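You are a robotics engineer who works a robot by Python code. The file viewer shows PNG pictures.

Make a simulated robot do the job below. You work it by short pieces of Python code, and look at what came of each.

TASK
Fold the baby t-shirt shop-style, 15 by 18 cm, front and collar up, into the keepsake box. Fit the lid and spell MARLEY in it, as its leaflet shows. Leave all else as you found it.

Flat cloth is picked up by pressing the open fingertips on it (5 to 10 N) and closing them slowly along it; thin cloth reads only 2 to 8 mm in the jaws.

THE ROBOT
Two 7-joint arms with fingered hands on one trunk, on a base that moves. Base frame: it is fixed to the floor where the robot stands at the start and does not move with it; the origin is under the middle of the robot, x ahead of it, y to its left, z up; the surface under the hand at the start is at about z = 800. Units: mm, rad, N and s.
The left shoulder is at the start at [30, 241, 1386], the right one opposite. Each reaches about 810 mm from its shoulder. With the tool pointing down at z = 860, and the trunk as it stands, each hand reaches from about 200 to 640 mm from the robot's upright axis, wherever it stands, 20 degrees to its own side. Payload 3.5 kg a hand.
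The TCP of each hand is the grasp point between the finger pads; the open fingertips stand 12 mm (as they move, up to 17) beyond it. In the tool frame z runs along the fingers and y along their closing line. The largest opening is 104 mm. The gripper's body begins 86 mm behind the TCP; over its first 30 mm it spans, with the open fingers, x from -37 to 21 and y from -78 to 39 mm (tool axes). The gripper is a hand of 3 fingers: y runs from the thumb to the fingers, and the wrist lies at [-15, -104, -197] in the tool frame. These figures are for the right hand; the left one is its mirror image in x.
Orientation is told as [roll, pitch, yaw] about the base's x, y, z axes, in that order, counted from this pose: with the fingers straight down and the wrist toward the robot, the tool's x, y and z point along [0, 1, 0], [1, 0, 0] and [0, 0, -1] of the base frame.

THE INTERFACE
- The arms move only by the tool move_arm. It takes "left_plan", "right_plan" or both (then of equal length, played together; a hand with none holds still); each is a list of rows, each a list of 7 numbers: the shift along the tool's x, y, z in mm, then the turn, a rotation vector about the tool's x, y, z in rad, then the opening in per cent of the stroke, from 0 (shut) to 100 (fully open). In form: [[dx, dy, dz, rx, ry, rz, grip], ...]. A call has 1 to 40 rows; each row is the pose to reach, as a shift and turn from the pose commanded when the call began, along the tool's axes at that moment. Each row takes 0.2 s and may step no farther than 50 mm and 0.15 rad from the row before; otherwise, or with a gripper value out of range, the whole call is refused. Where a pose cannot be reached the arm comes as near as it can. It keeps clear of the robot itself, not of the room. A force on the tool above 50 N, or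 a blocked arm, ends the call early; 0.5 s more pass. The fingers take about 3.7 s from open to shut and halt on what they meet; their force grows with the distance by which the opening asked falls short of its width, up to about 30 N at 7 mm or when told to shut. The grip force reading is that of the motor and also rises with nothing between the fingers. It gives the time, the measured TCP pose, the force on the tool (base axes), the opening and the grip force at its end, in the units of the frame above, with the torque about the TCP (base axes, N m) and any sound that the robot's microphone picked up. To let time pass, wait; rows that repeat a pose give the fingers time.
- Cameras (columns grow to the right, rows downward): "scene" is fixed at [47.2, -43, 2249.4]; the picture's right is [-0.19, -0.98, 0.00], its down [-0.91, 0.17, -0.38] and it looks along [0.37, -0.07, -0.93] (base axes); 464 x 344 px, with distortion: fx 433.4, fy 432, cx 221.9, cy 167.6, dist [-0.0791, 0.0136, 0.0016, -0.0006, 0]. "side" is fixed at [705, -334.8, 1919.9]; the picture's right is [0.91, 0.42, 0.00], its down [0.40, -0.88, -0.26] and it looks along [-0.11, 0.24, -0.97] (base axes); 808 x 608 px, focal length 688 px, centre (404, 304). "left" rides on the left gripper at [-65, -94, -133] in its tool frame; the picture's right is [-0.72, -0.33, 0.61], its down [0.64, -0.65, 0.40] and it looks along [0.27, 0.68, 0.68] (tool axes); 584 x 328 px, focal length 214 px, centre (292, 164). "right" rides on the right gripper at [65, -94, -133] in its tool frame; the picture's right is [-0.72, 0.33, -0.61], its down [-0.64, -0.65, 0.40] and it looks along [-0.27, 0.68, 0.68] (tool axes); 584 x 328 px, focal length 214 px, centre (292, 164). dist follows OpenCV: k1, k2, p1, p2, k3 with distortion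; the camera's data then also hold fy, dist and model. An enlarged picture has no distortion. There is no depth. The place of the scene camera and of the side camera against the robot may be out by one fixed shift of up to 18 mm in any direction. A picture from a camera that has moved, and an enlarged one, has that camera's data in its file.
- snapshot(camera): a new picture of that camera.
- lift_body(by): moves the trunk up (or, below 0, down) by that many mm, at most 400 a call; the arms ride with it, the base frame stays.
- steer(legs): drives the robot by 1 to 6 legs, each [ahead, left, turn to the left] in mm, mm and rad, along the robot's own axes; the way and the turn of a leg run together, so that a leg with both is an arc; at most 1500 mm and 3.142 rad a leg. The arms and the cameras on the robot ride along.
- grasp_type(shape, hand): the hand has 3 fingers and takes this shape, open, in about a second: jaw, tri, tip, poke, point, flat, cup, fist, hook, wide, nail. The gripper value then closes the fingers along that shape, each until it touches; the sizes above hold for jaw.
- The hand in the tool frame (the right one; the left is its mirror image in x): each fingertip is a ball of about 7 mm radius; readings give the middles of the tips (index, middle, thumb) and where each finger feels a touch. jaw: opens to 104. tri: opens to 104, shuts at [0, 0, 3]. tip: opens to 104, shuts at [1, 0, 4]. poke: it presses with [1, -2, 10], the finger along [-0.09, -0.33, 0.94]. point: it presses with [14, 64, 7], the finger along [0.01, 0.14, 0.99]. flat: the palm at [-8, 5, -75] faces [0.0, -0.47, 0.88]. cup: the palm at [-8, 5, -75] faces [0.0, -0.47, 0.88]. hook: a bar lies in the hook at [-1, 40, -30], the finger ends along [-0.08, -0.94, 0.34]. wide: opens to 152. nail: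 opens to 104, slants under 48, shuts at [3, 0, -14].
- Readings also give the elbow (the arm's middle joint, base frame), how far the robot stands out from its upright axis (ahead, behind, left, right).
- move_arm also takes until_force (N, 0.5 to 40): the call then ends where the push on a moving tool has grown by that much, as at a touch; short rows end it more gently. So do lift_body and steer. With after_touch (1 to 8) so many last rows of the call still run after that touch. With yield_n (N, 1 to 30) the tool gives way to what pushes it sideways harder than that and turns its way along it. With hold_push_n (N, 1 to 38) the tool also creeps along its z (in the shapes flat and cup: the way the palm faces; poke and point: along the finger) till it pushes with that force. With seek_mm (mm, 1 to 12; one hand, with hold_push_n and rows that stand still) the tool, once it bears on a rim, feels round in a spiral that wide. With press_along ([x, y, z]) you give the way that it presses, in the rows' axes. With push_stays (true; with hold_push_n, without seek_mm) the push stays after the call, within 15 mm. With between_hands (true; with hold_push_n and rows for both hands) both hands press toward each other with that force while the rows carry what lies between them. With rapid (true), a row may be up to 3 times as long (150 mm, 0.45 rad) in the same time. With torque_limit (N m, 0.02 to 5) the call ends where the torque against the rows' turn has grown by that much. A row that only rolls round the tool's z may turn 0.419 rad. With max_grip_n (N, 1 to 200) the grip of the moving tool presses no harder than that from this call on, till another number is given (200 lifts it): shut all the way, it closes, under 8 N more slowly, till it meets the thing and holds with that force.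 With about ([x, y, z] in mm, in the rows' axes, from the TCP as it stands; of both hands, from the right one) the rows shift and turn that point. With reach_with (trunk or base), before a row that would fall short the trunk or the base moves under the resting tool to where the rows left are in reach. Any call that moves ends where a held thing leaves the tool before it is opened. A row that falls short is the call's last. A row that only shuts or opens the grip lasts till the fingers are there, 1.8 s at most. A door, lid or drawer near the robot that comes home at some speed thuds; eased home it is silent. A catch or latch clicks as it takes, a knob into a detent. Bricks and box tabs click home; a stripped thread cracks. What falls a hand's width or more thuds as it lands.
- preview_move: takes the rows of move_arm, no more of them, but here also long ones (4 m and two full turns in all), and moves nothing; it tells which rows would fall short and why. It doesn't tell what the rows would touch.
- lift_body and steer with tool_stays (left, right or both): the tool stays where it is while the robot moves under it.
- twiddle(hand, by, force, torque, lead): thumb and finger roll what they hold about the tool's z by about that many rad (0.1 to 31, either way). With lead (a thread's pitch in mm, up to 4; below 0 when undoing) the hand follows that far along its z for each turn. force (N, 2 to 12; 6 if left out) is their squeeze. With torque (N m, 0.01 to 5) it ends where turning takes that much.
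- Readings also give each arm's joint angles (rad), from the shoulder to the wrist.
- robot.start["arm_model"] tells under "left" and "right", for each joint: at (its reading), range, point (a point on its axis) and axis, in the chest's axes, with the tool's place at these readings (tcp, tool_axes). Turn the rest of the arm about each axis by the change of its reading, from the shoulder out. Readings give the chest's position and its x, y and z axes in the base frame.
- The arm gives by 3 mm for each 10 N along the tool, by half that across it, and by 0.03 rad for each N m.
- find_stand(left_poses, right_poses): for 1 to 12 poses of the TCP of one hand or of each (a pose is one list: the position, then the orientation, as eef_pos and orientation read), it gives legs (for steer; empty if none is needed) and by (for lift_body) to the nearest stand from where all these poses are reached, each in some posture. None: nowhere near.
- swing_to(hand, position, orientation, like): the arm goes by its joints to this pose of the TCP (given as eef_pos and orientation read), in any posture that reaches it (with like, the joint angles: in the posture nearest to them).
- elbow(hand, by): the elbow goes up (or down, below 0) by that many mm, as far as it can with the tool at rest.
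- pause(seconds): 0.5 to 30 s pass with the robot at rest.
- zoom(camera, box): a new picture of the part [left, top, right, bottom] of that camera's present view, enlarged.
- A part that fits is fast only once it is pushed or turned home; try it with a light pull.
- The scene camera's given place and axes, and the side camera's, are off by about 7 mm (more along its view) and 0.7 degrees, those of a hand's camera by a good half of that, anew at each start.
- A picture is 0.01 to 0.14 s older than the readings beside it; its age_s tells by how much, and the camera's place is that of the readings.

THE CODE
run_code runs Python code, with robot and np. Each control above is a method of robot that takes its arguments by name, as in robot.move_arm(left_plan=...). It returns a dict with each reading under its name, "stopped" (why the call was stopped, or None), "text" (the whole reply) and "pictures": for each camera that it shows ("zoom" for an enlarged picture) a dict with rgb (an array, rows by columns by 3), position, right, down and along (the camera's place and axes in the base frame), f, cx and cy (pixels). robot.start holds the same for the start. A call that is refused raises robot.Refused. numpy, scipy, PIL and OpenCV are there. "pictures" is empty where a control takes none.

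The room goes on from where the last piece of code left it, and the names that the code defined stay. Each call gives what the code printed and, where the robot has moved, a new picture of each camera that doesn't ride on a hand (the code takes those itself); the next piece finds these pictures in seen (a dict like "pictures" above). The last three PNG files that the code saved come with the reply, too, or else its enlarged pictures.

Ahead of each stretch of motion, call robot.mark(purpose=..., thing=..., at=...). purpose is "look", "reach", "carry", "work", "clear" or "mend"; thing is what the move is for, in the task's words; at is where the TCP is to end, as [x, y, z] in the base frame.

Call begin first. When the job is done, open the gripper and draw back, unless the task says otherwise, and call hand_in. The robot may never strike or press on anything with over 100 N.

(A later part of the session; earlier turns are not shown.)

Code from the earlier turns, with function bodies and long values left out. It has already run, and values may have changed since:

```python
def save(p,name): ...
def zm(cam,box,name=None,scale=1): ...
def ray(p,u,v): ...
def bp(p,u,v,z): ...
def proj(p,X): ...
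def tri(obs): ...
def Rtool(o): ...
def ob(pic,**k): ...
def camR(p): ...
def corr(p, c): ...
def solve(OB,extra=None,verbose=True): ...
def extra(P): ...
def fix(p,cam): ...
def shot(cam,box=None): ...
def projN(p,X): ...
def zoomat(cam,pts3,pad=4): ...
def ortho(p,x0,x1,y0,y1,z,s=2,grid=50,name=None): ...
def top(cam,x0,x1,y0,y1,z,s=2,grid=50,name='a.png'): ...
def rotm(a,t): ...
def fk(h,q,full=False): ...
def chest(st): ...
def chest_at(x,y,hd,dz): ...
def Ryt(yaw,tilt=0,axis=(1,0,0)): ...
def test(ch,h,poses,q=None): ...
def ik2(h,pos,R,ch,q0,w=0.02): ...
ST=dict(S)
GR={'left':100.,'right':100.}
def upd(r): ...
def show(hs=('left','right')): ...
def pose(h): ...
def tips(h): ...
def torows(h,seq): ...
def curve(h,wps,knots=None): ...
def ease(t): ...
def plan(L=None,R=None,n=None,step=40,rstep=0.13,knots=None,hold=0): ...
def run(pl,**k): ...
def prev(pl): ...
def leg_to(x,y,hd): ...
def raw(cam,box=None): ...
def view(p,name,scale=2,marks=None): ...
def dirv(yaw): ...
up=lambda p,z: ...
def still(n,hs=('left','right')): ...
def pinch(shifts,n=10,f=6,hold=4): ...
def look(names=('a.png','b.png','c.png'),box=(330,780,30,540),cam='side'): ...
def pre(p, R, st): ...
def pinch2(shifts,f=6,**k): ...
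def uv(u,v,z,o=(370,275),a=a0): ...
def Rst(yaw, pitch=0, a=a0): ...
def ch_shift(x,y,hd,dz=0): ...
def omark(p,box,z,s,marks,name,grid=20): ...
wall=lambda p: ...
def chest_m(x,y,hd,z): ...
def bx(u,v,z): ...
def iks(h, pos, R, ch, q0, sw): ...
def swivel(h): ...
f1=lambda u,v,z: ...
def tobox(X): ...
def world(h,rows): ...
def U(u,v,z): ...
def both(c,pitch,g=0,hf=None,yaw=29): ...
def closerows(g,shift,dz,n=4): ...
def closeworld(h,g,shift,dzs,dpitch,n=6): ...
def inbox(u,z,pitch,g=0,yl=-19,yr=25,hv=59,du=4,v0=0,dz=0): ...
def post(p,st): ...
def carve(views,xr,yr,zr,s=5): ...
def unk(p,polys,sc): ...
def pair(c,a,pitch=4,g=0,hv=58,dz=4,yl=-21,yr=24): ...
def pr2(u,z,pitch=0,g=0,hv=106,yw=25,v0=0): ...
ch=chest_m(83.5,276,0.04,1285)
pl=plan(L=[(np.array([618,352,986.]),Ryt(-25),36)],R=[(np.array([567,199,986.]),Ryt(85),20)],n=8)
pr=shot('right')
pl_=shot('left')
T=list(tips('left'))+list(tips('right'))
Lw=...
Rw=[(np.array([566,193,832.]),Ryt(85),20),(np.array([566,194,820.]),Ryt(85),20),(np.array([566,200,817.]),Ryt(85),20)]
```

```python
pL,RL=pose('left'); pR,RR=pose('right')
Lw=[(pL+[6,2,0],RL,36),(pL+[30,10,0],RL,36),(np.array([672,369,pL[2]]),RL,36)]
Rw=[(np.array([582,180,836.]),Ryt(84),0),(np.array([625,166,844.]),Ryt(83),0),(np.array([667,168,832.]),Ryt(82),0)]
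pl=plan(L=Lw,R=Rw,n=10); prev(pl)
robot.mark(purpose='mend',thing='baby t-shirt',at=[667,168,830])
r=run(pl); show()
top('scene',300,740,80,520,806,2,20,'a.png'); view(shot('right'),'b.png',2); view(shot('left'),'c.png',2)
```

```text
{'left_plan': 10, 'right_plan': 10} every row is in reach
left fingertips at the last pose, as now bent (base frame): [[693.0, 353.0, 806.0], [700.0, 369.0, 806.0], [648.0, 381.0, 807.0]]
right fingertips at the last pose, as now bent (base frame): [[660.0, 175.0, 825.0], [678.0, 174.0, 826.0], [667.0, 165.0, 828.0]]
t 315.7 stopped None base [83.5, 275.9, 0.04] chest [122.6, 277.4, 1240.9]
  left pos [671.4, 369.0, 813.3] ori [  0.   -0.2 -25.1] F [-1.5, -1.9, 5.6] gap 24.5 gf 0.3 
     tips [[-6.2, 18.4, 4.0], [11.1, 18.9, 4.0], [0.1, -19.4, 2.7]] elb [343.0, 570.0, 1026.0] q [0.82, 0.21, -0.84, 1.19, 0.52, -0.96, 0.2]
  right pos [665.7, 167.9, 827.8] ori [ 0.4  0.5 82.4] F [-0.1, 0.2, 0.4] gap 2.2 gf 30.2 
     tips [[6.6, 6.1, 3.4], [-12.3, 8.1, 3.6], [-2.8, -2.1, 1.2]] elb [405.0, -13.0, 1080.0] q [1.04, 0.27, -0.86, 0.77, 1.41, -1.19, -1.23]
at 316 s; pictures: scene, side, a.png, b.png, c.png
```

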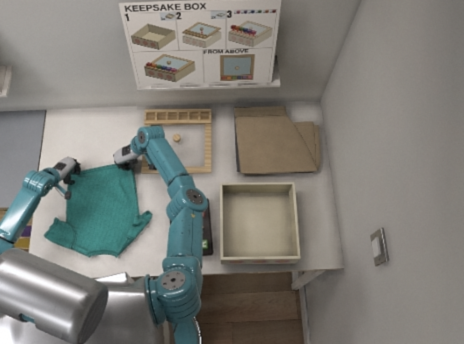

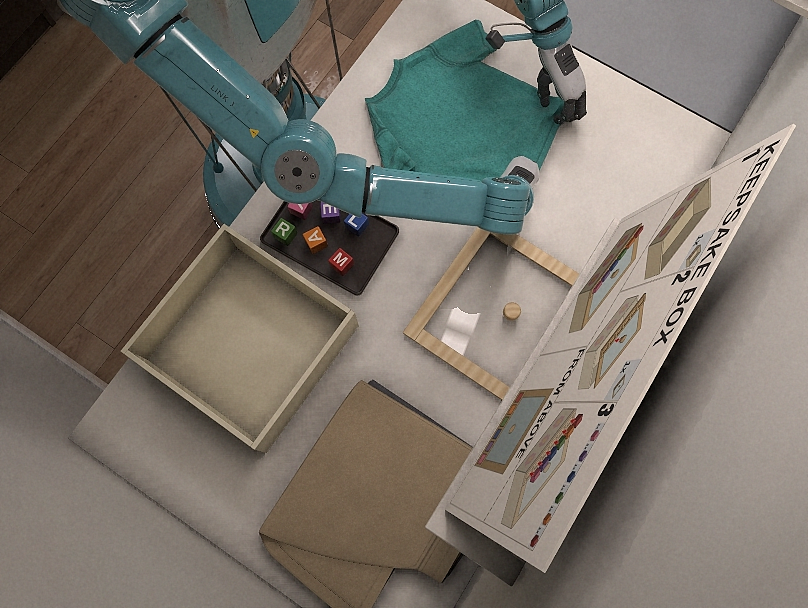

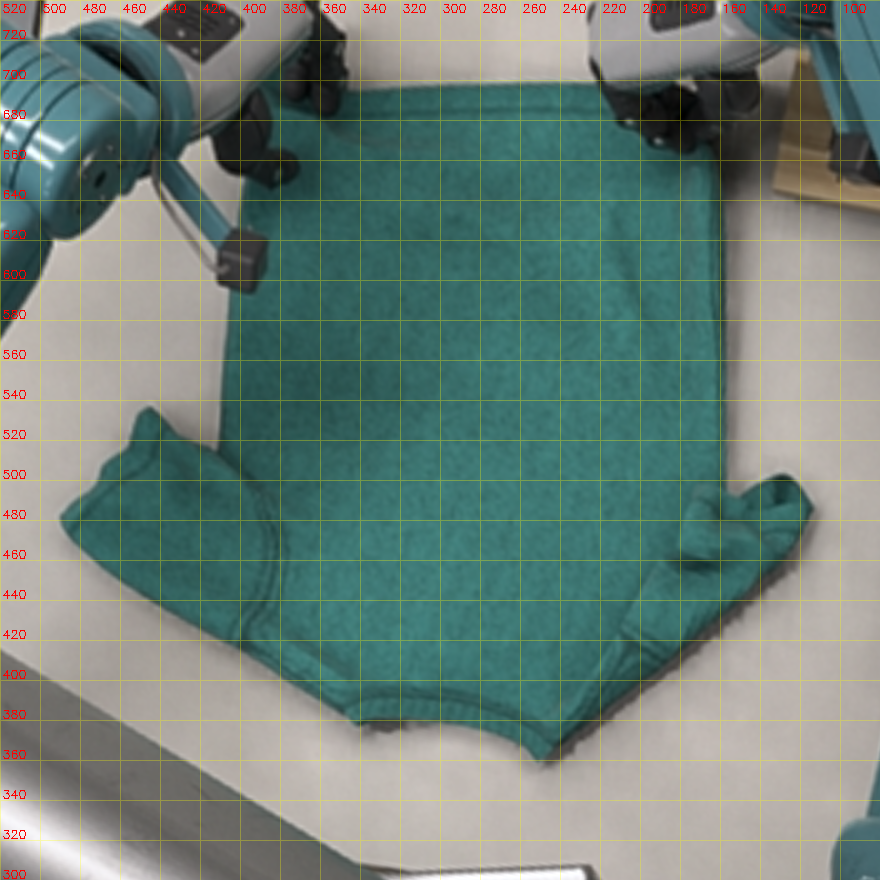

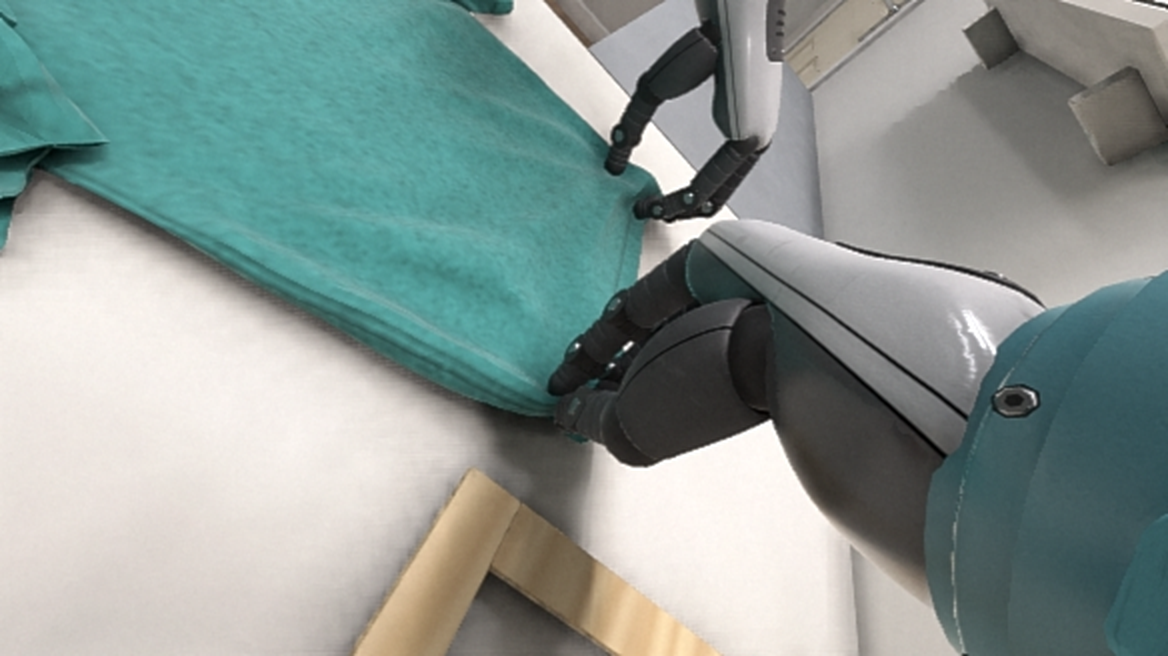

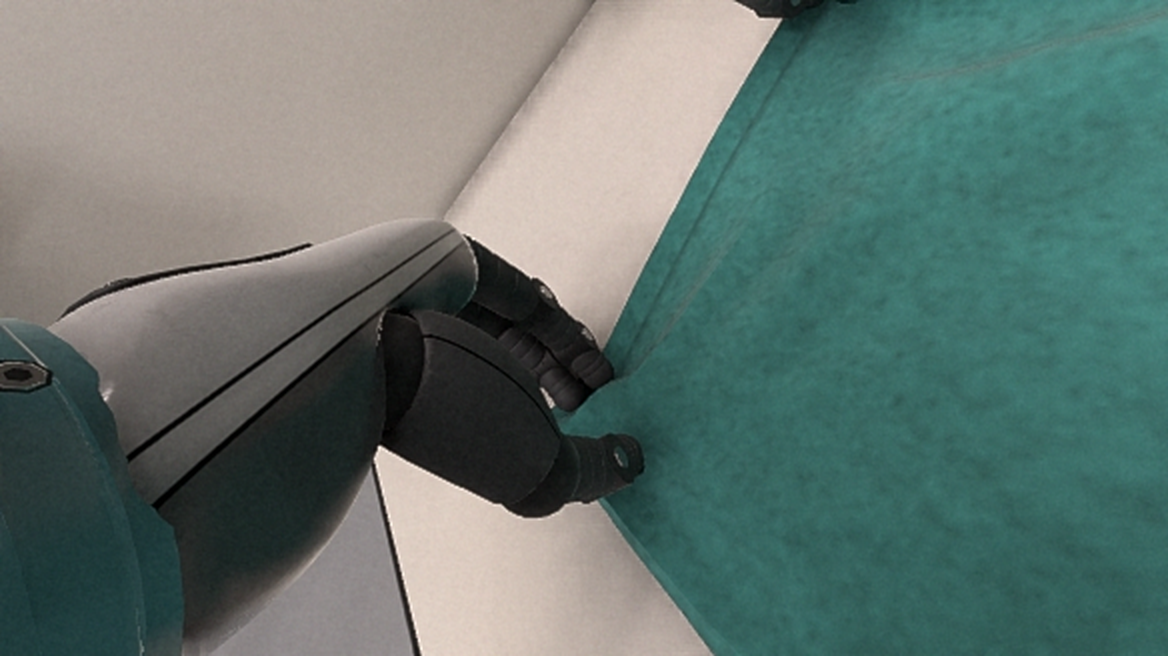

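```python
GR['left']=24
pL,RL=pose('left')
Lw=[(pL+[-8,-6,34],Ryt(-27),27),(np.array([560,280,885.]),Ryt(-48),30),(np.array([474,165,868.]),Ryt(-68),30)]
pl=plan(L=Lw,n=11); prev(pl)
robot.mark(purpose='reach',thing='baby t-shirt',at=[474,165,868])
r=run(pl); show()
pl_=shot('left'); pr=shot('right'); view(pl_,'c.png',2)
p=zoomat('left',[[x,y,z] for x in (400,520) for y in (90,220) for z in (803,840)]); view(p,'b.png',2)
top('side',340,560,60,280,812,4,20,'a.png');
```

```text
{'left_plan': 13} every row is in reach
left fingertips at the last pose, as now bent (base frame): [[475.0, 147.0, 861.0], [492.0, 152.0, 862.0], [467.0, 183.0, 862.0]]
t 318.6 stopped None base [83.5, 275.9, 0.04] chest [123.1, 277.4, 1240.9]
  left pos [474.0, 165.1, 865.5] ori [  0.    0.3 -68. ] F [0.0, -0.5, 0.3] gap 31.2 gf 0.1 
     tips [[-5.9, 22.5, 4.5], [11.2, 22.5, 4.3], [0.7, -23.1, 2.8]] elb [332.0, 515.0, 1010.0] q [0.78, 0.05, -1.14, 1.63, 0.65, -1.2, 0.01]
  right pos [666.1, 168.0, 827.3] ori [ 0.5  0.5 82.4] F [0.0, -0.2, 0.4] gap 2.2 gf 29.9 
     tips [[6.6, 6.1, 3.4], [-12.3, 8.1, 3.6], [-2.8, -2.1, 1.2]] elb [405.0, -12.0, 1080.0] q [1.04, 0.27, -0.86, 0.77, 1.41, -1.19, -1.24]
at 319 s; pictures: scene, side, c.png, b.png, a.png
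```

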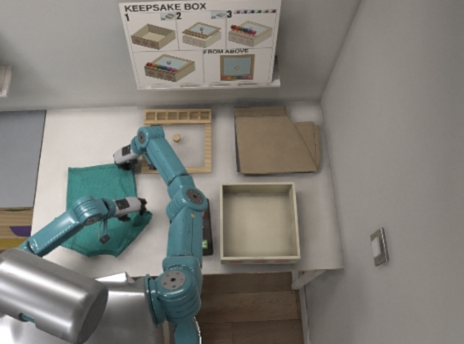

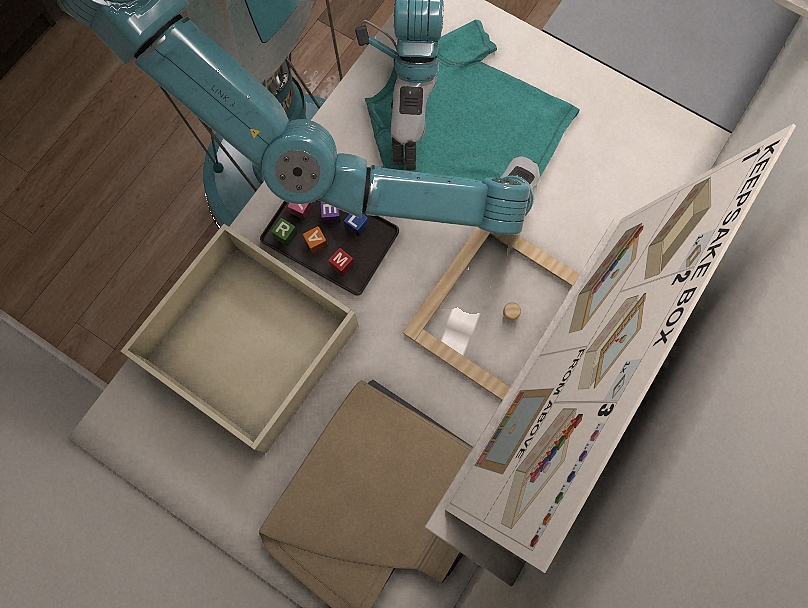

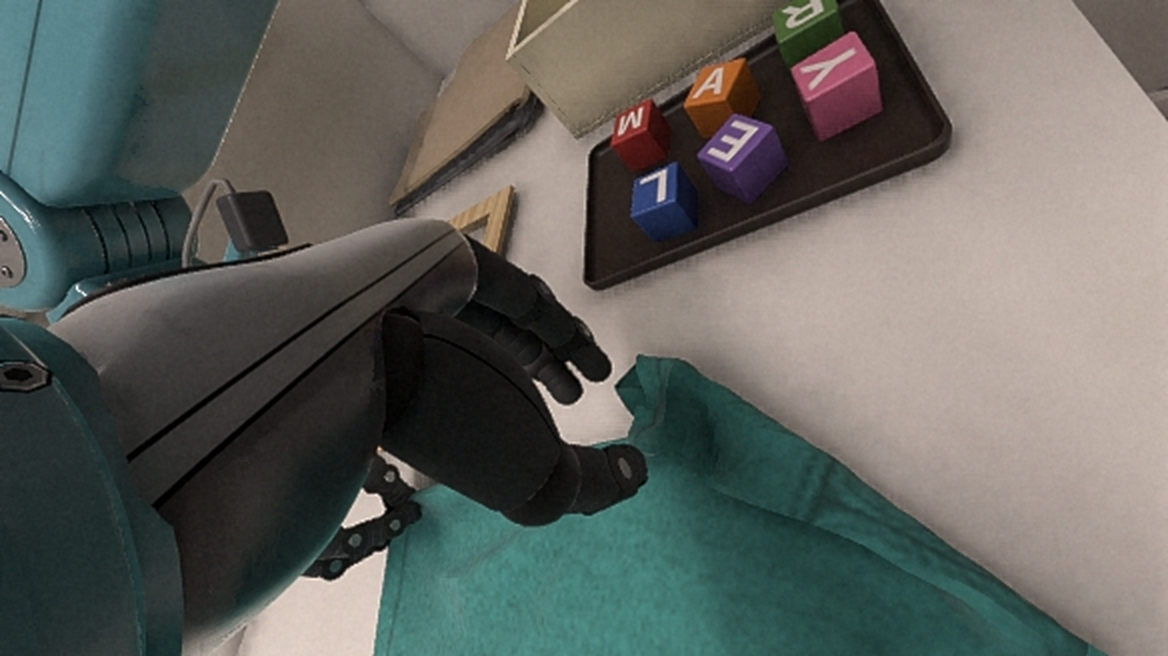

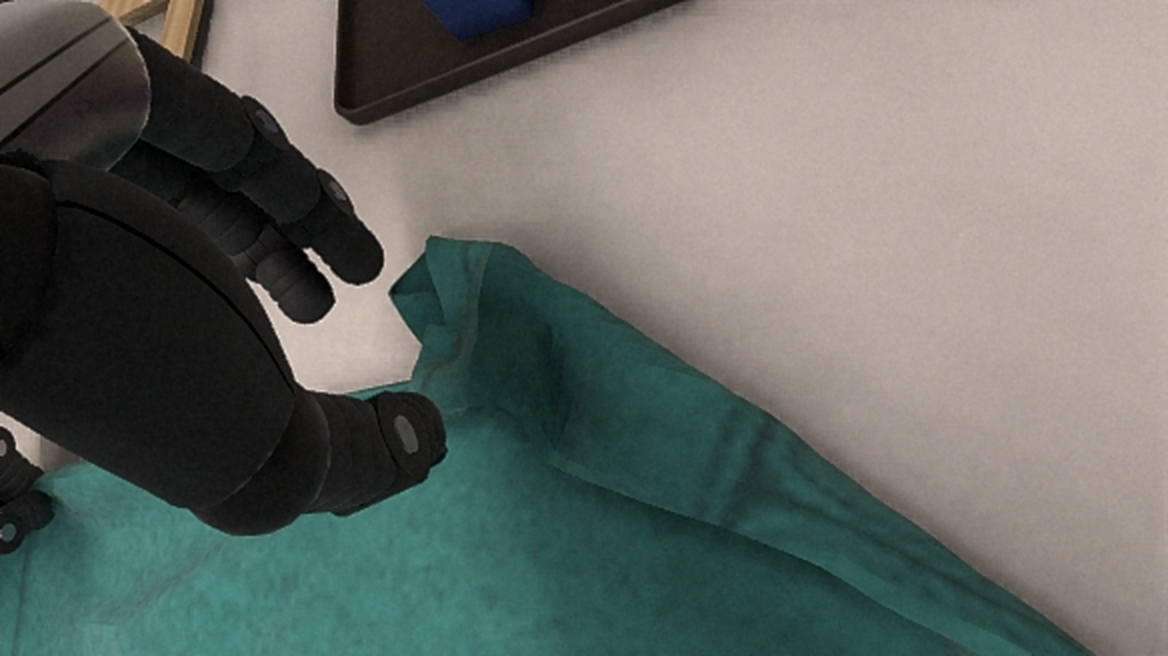

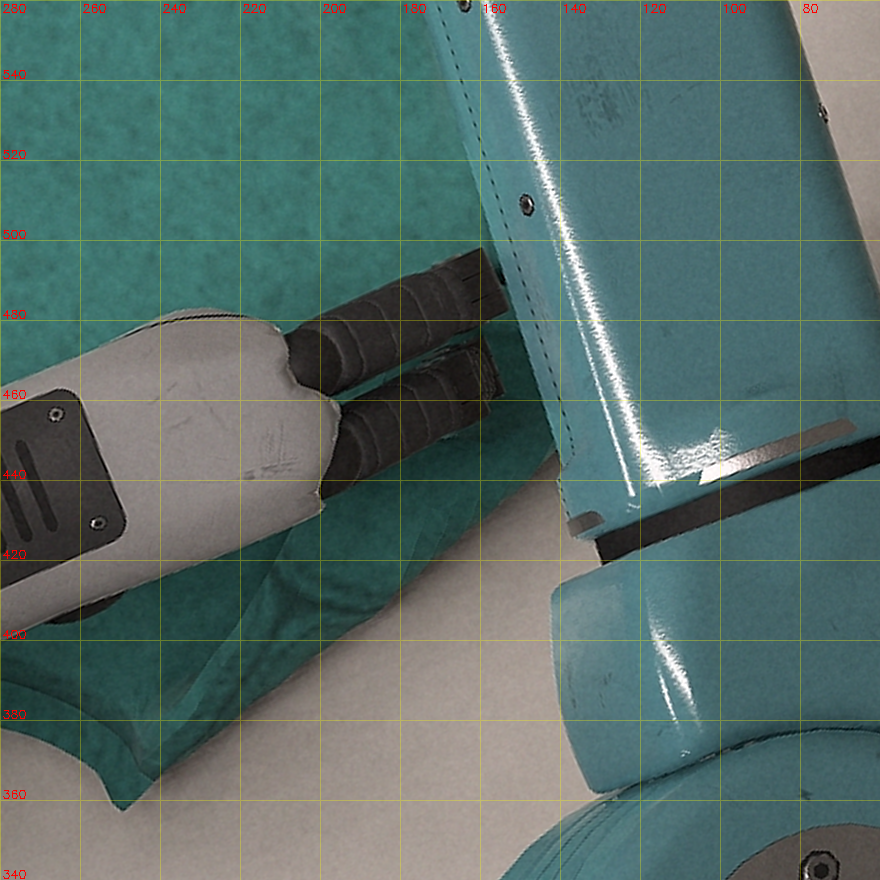

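```python
robot.mark(purpose='reach',thing='baby t-shirt',at=[477,131,815])
r=run(plan(L=[(np.array([476,136,850.]),Ryt(-62),30),(np.array([477,131,820.]),Ryt(-60),30)],n=5))
r=run(still(5,('left',)),hold_push_n=7); show()
view(shot('left'),'b.png',2)
if ST['left_contact_force'][2]>4.5:
    r=pinch2({'left':-12},f=7); show()
view(shot('left'),'c.png',2); top('scene',300,740,80,520,806,2,20,'a.png');
```

```text
t 321.4 stopped None base [83.5, 275.9, 0.04] chest [122.8, 277.7, 1240.5]
  left pos [477.3, 130.6, 814.4] ori [ -0.3  -0.3 -59.9] F [-0.1, -0.7, 7.2] gap 31.5 gf 0.1 
     tips [[-5.9, 22.5, 4.5], [11.2, 22.5, 4.3], [0.4, -24.0, 3.0]] elb [331.0, 488.0, 1011.0] q [0.79, -0.04, -1.29, 1.42, 0.52, -1.01, 0.23]
  right pos [665.9, 168.2, 827.4] ori [ 0.5  0.5 82.4] F [0.0, -0.1, 0.2] gap 2.2 gf 30.9 
     tips [[6.6, 6.1, 3.4], [-12.3, 8.1, 3.6], [-2.8, -2.1, 1.2]] elb [405.0, -13.0, 1079.0] q [1.04, 0.27, -0.86, 0.77, 1.41, -1.19, -1.23]
t 323.9 stopped None base [83.5, 275.9, 0.04] chest [122.9, 277.6, 1240.5]
  left pos [472.1, 140.1, 811.2] ori [ -0.2  -0.8 -60. ] F [0.2, -2.0, 7.2] gap 7.0 gf 30.2 
     tips [[-5.6, 8.2, 3.7], [10.7, 11.2, 3.4], [2.3, -1.2, -0.5]] elb [327.0, 500.0, 1006.0] q [0.77, 0.0, -1.29, 1.47, 0.5, -1.01, 0.24]
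  right pos [665.9, 168.2, 827.3] ori [ 0.5  0.5 82.4] F [0.0, -0.1, 0.4] gap 2.2 gf 29.5 
     tips [[6.6, 6.1, 3.4], [-12.3, 8.1, 3.6], [-2.8, -2.1, 1.2]] elb [405.0, -13.0, 1079.0] q [1.04, 0.27, -0.86, 0.77, 1.41, -1.19, -1.23]
at 324 s; pictures: scene, side, b.png, c.png, a.png
```

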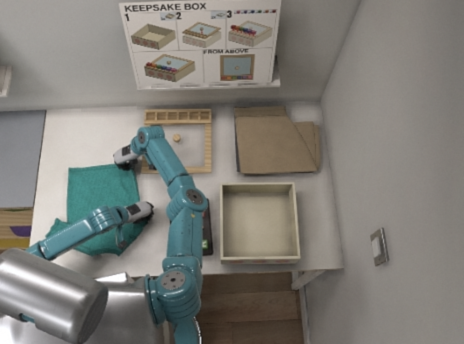

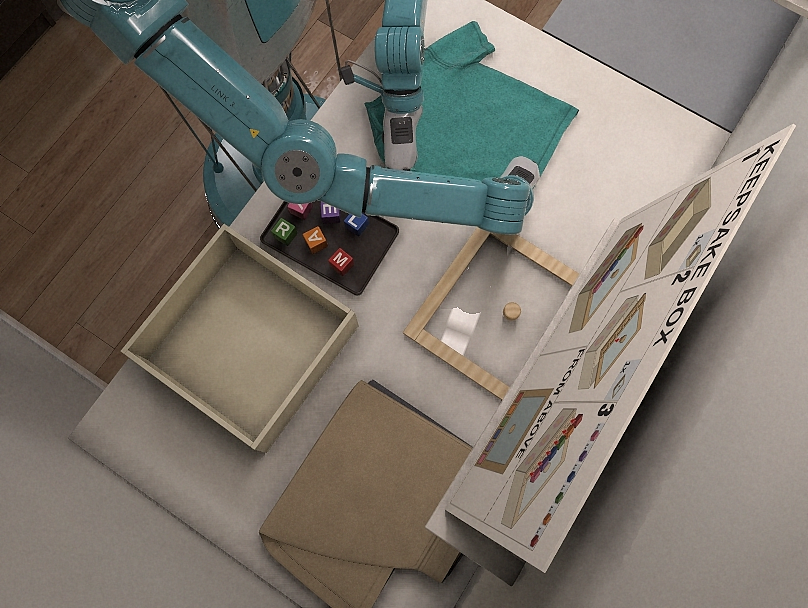

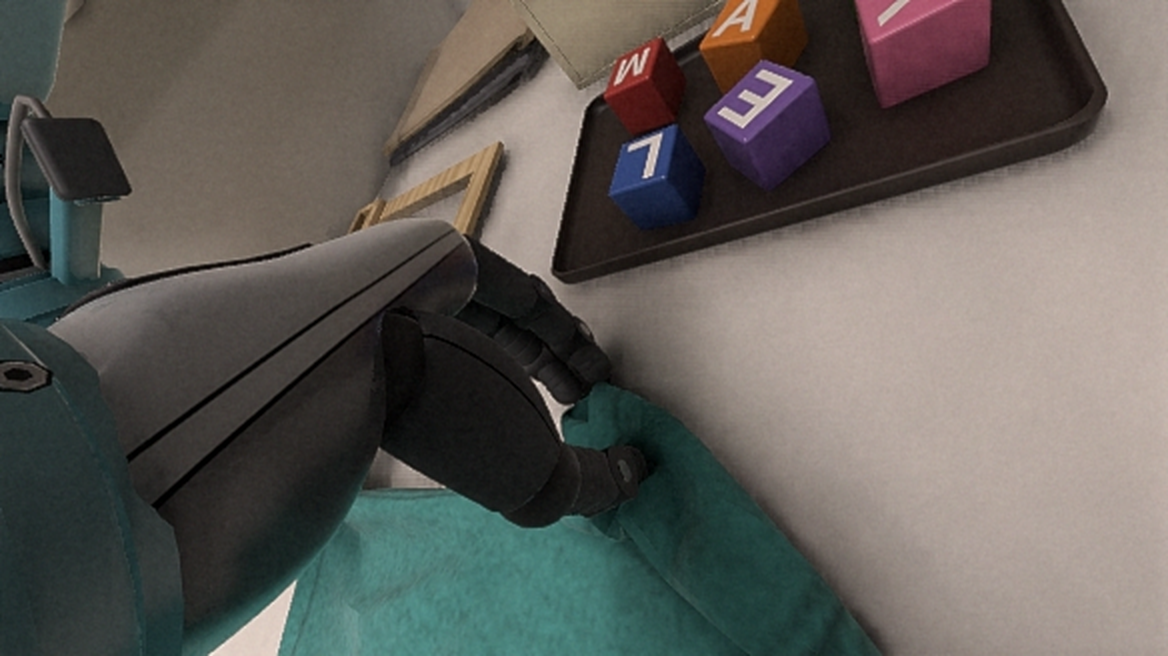

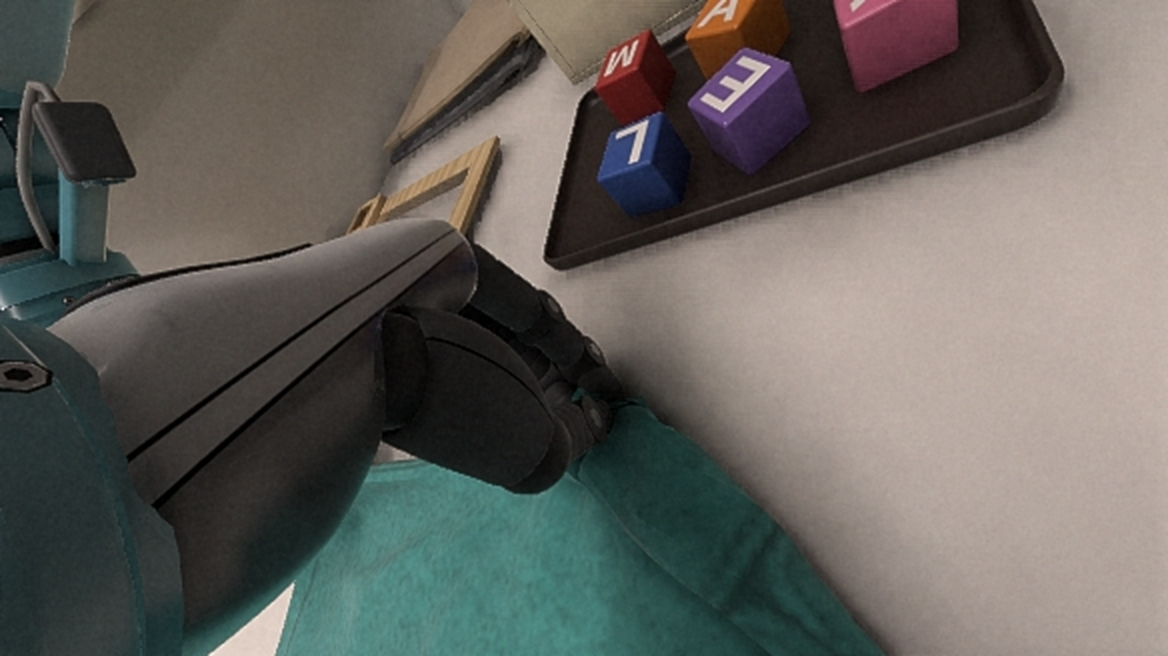

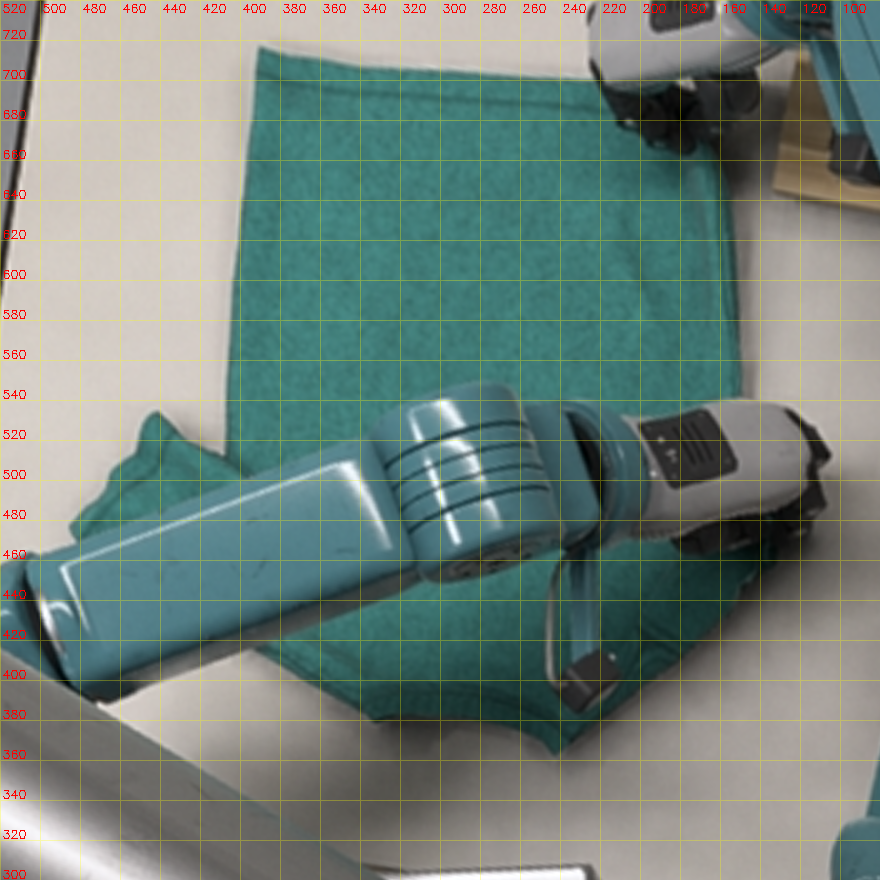

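```python
Lw=[(np.array([473,158,850.]),Ryt(-62,-3),0),(np.array([476,210,880.]),Ryt(-68,-9),0),(np.array([479,260,864.]),Ryt(-76,-15),0),(np.array([481,288,836.]),Ryt(-82,-18),0)]
Rw=[(np.array([667,176,836.]),Ryt(82,-3),0),(np.array([669,198,843.]),Ryt(82,-8),0),(np.array([671,222,838.]),Ryt(82,-13),0),(np.array([672,238,828.]),Ryt(82,-16),0)]
pl=plan(L=Lw,R=Rw,n=11); prev(pl)
robot.mark(purpose='work',thing='baby t-shirt',at=[481,288,832])
r=run(pl); show()
top('side',340,740,140,440,808,2.4,20,'a.png'); top('scene',340,740,140,440,808,2.4,20,'b.png'); view(shot('left'),'c.png',2)
```

```text
{'left_plan': 11, 'right_plan': 11} every row is in reach
left fingertips at the last pose, as now bent (base frame): [[475.0, 280.0, 833.0], [492.0, 280.0, 833.0], [482.0, 291.0, 834.0]]
right fingertips at the last pose, as now bent (base frame): [[666.0, 244.0, 824.0], [685.0, 243.0, 824.0], [674.0, 235.0, 828.0]]
t 326.6 stopped None base [83.5, 275.9, 0.04] chest [123.3, 277.3, 1240.4]
  left pos [480.1, 289.2, 833.2] ori [ -2.7 -17.5 -81.5] F [0.2, -1.9, 0.4] gap 3.8 gf 30.1 
     tips [[-6.7, 6.9, 3.3], [12.0, 8.9, 3.9], [1.1, -1.1, 0.4]] elb [300.0, 660.1, 1029.0] q [0.75, 0.55, -1.15, 1.66, 1.47, -0.74, -0.8]
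  right pos [672.7, 237.5, 828.4] ori [-2.5 15.7 81.7] F [0.1, -0.9, 0.8] gap 2.0 gf 29.9 
     tips [[6.6, 6.1, 3.4], [-12.3, 8.1, 3.6], [-2.8, -2.1, 1.2]] elb [425.0, 76.0, 1110.0] q [1.18, -0.01, -1.02, 0.54, 1.16, -1.16, -1.02]
at 327 s; pictures: scene, side, a.png, b.png, c.png
```

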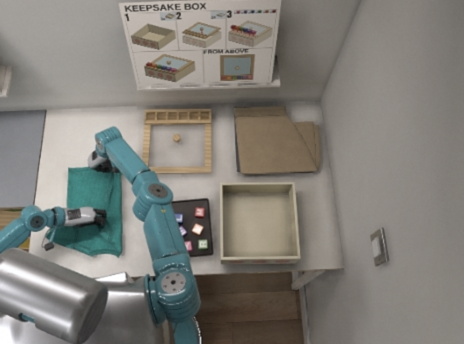

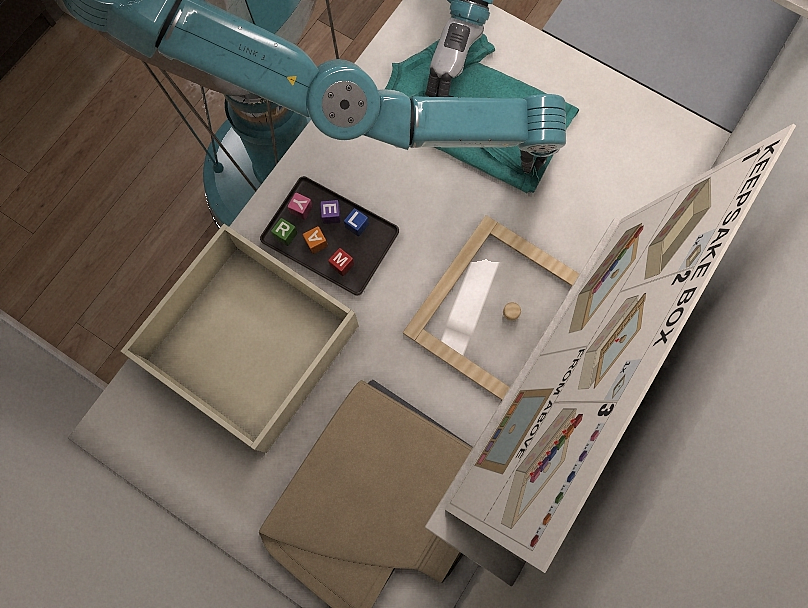

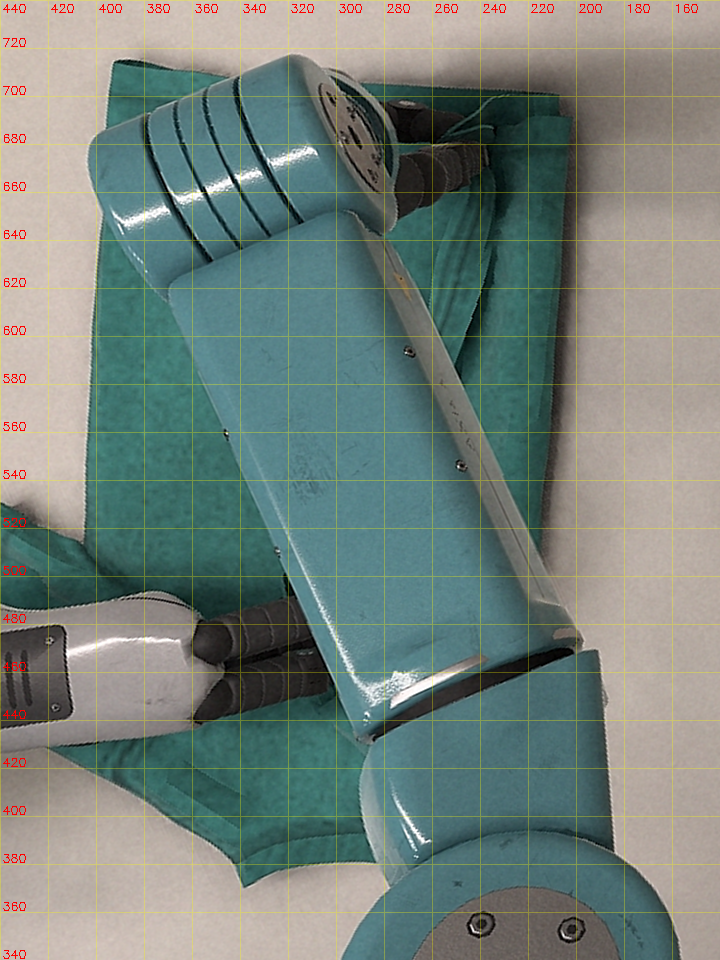

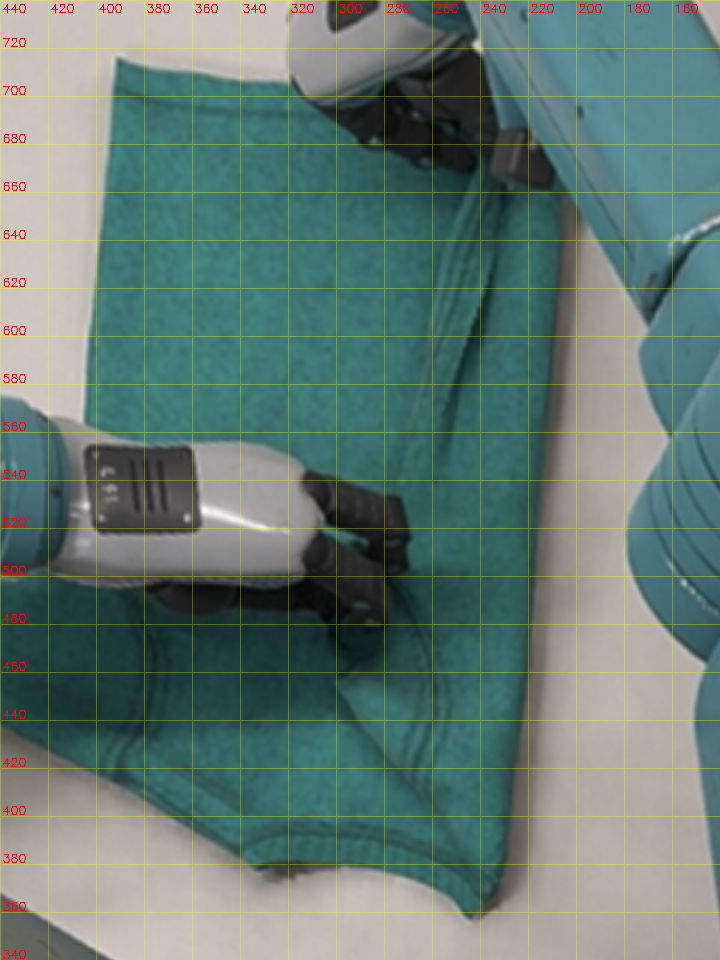

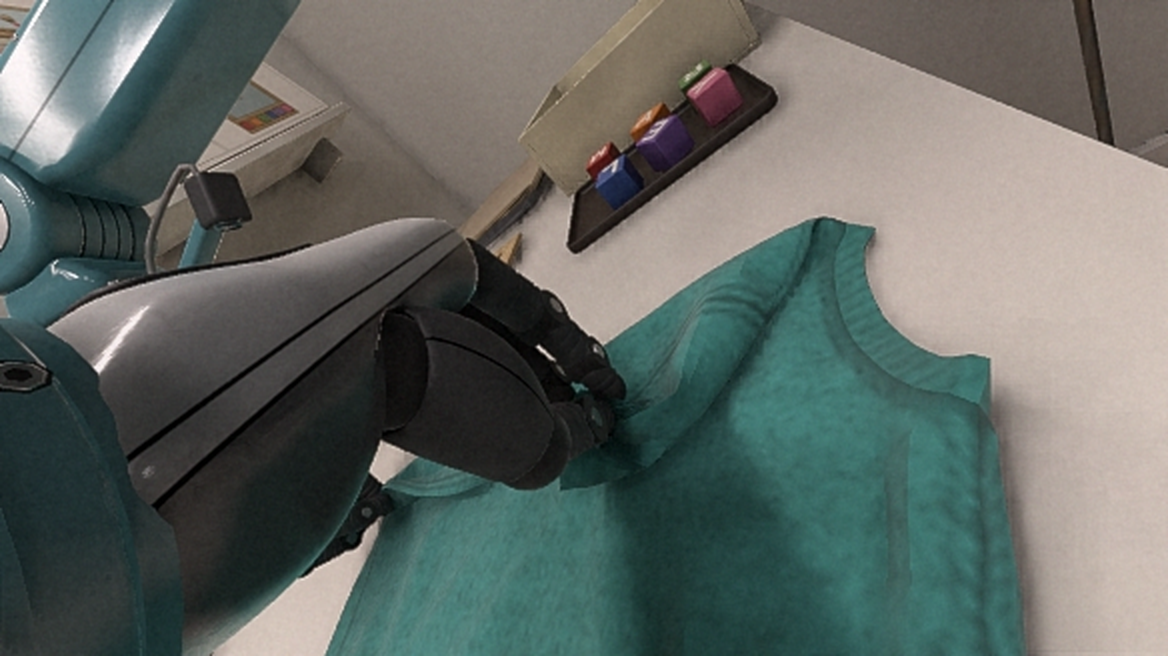

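```python
pl=plan(L=[(np.array([478,268,830.]),Ryt(-82,-14),0)],R=[(np.array([672,229,826.]),Ryt(82,-14),0)],n=4)
r=run(pl); show()
top('side',340,740,140,440,808,2.4,20,'a.png'); top('scene',340,740,140,440,808,2.4,20,'b.png'); view(shot('left'),'c.png',2)
```

```text
t 328.4 stopped None base [83.5, 275.9, 0.04] chest [123.0, 277.5, 1241.3]
  left pos [478.4, 268.2, 830.5] ori [ -1.9 -13.7 -81.8] F [1.1, -1.1, 0.5] gap 3.8 gf 30.1 
     tips [[-6.7, 6.9, 3.3], [12.0, 8.9, 3.9], [1.1, -1.1, 0.4]] elb [316.0, 643.0, 1032.0] q [0.8, 0.48, -1.23, 1.66, 1.32, -0.74, -0.64]
  right pos [671.4, 229.6, 826.7] ori [-2.  14.1 81.8] F [0.0, -0.7, 0.2] gap 2.0 gf 29.8 
     tips [[6.6, 6.1, 3.4], [-12.3, 8.1, 3.6], [-2.8, -2.1, 1.2]] elb [423.0, 63.0, 1105.0] q [1.16, 0.03, -1.01, 0.59, 1.18, -1.16, -1.03]
at 328 s; pictures: scene, side, a.png, b.png, c.png
```

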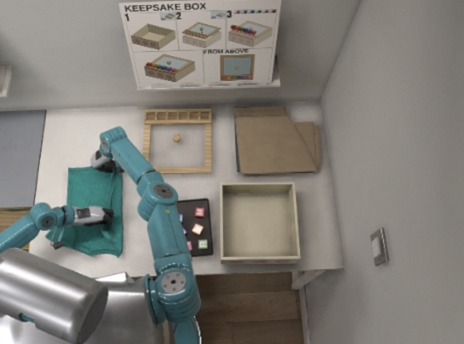

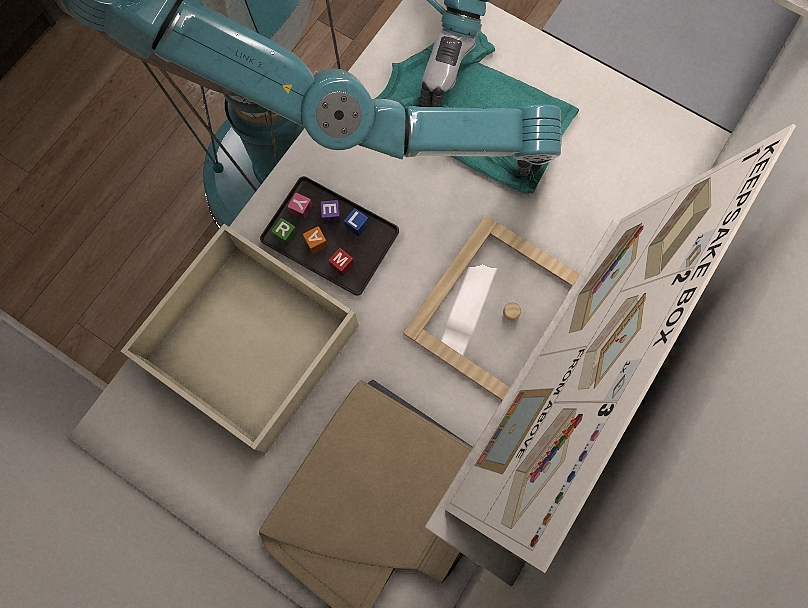

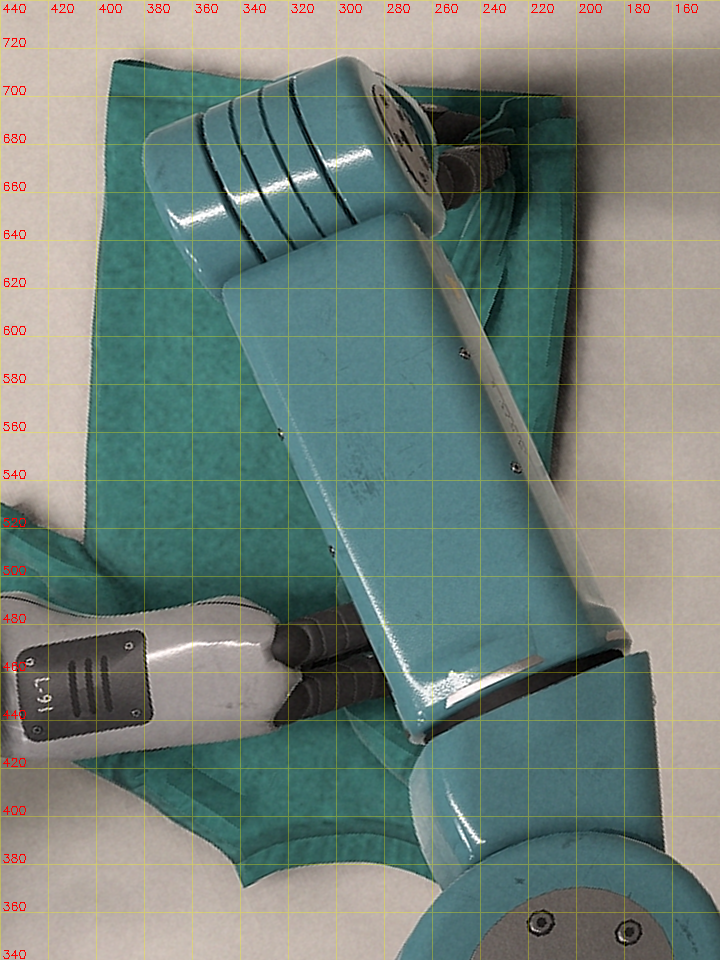

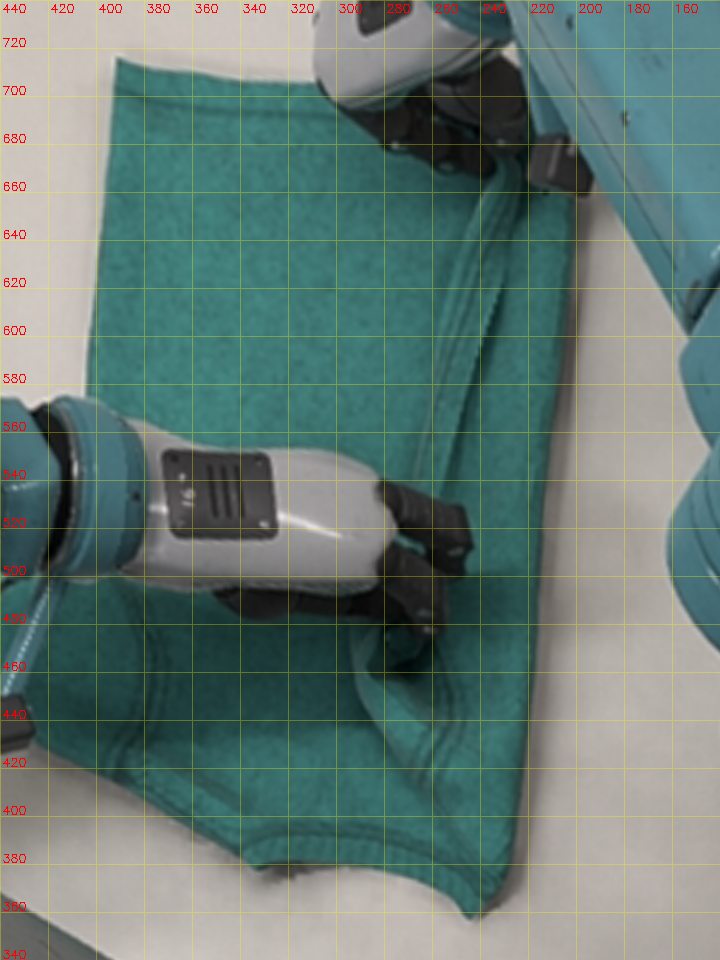

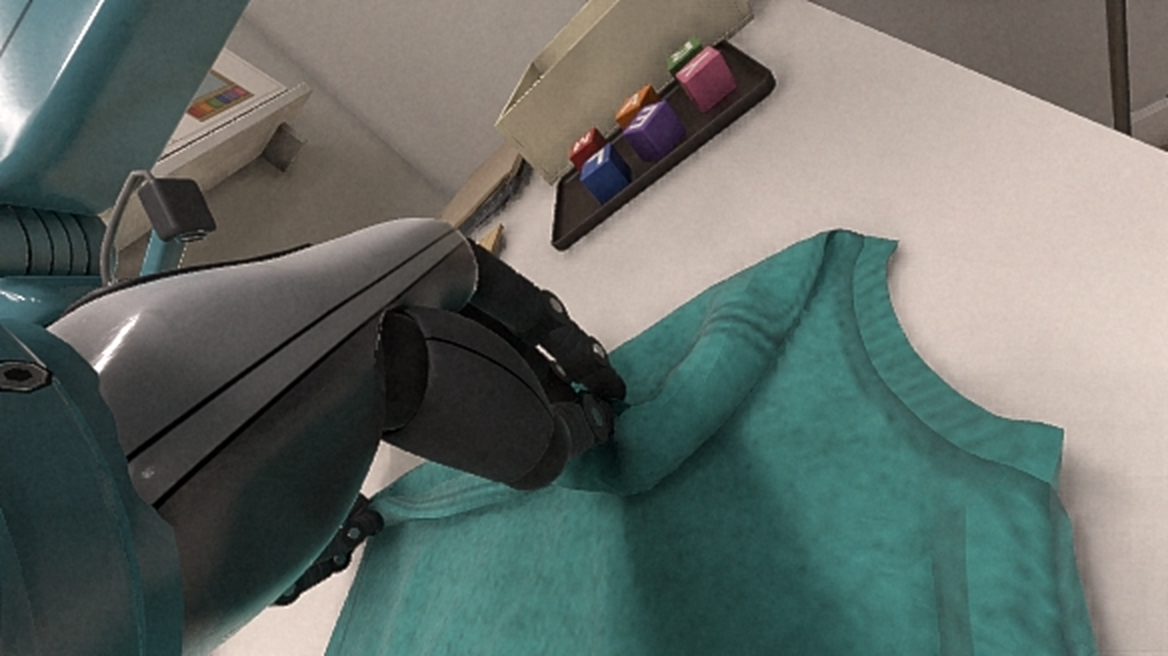

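```python
def fixgrip(pl):
    for k in pl:
        for r_ in pl[k]:
            if r_[6]<12.5: r_[6]=0
    return pl
Lw=[(np.array([479,275,830.]),Ryt(-82,-9),18),(np.array([483,297,826.]),Ryt(-82,0),20),(np.array([489,325,825.]),Ryt(-82,5),20),(np.array([500,345,862.]),Ryt(-80,3),20)]
Rw=[(np.array([672,235,826.]),Ryt(82,-9),18),(np.array([673,253,822.5]),Ryt(82,0),20),(np.array([675,278,822.5]),Ryt(82,4),20),(np.array([665,284,860.]),Ryt(80,3),22)]
pl=fixgrip(plan(L=Lw,R=Rw,n=12)); prev(pl)
robot.mark(purpose='work',thing='baby t-shirt',at=[500,345,862])
r=run(pl); show()
top('side',340,740,140,440,808,2.4,20,'a.png'); top('scene',340,740,140,500,808,2.4,20,'b.png'); view(shot('left'),'c.png',2)
```

```text
{'left_plan': 12, 'right_plan': 12} every row is in reach
left fingertips at the last pose, as now bent (base frame): [[494.0, 337.0, 858.0], [513.0, 337.0, 857.0], [501.0, 346.0, 861.0]]
right fingertips at the last pose, as now bent (base frame): [[660.0, 291.0, 857.0], [679.0, 289.0, 857.0], [667.0, 281.0, 859.0]]
t 331.3 stopped None base [83.5, 275.9, 0.04] chest [123.2, 277.5, 1240.4]
  left pos [499.8, 345.1, 861.3] ori [  0.3   3.2 -80.3] F [-0.3, -1.4, 0.0] gap 20.0 gf 0.0 
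     tips [[-5.8, 17.9, 3.8], [11.2, 17.8, 4.1], [0.0, -17.6, 3.6]] elb [338.0, 669.0, 1073.0] q [0.97, 0.58, -1.24, 1.77, 1.21, -1.04, -0.41]
  right pos [665.0, 283.6, 859.3] ori [ 0.6 -2.9 79.9] F [0.1, -0.5, 0.6] gap 23.2 gf 0.0 
     tips [[5.8, 17.6, 4.0], [-11.3, 17.5, 3.8], [-0.1, -19.1, 3.0]] elb [416.0, 39.0, 1089.0] q [1.1, 0.11, -0.95, 0.78, 1.38, -1.08, -1.0]
at 331 s; pictures: scene, side, a.png, b.png, c.png
```

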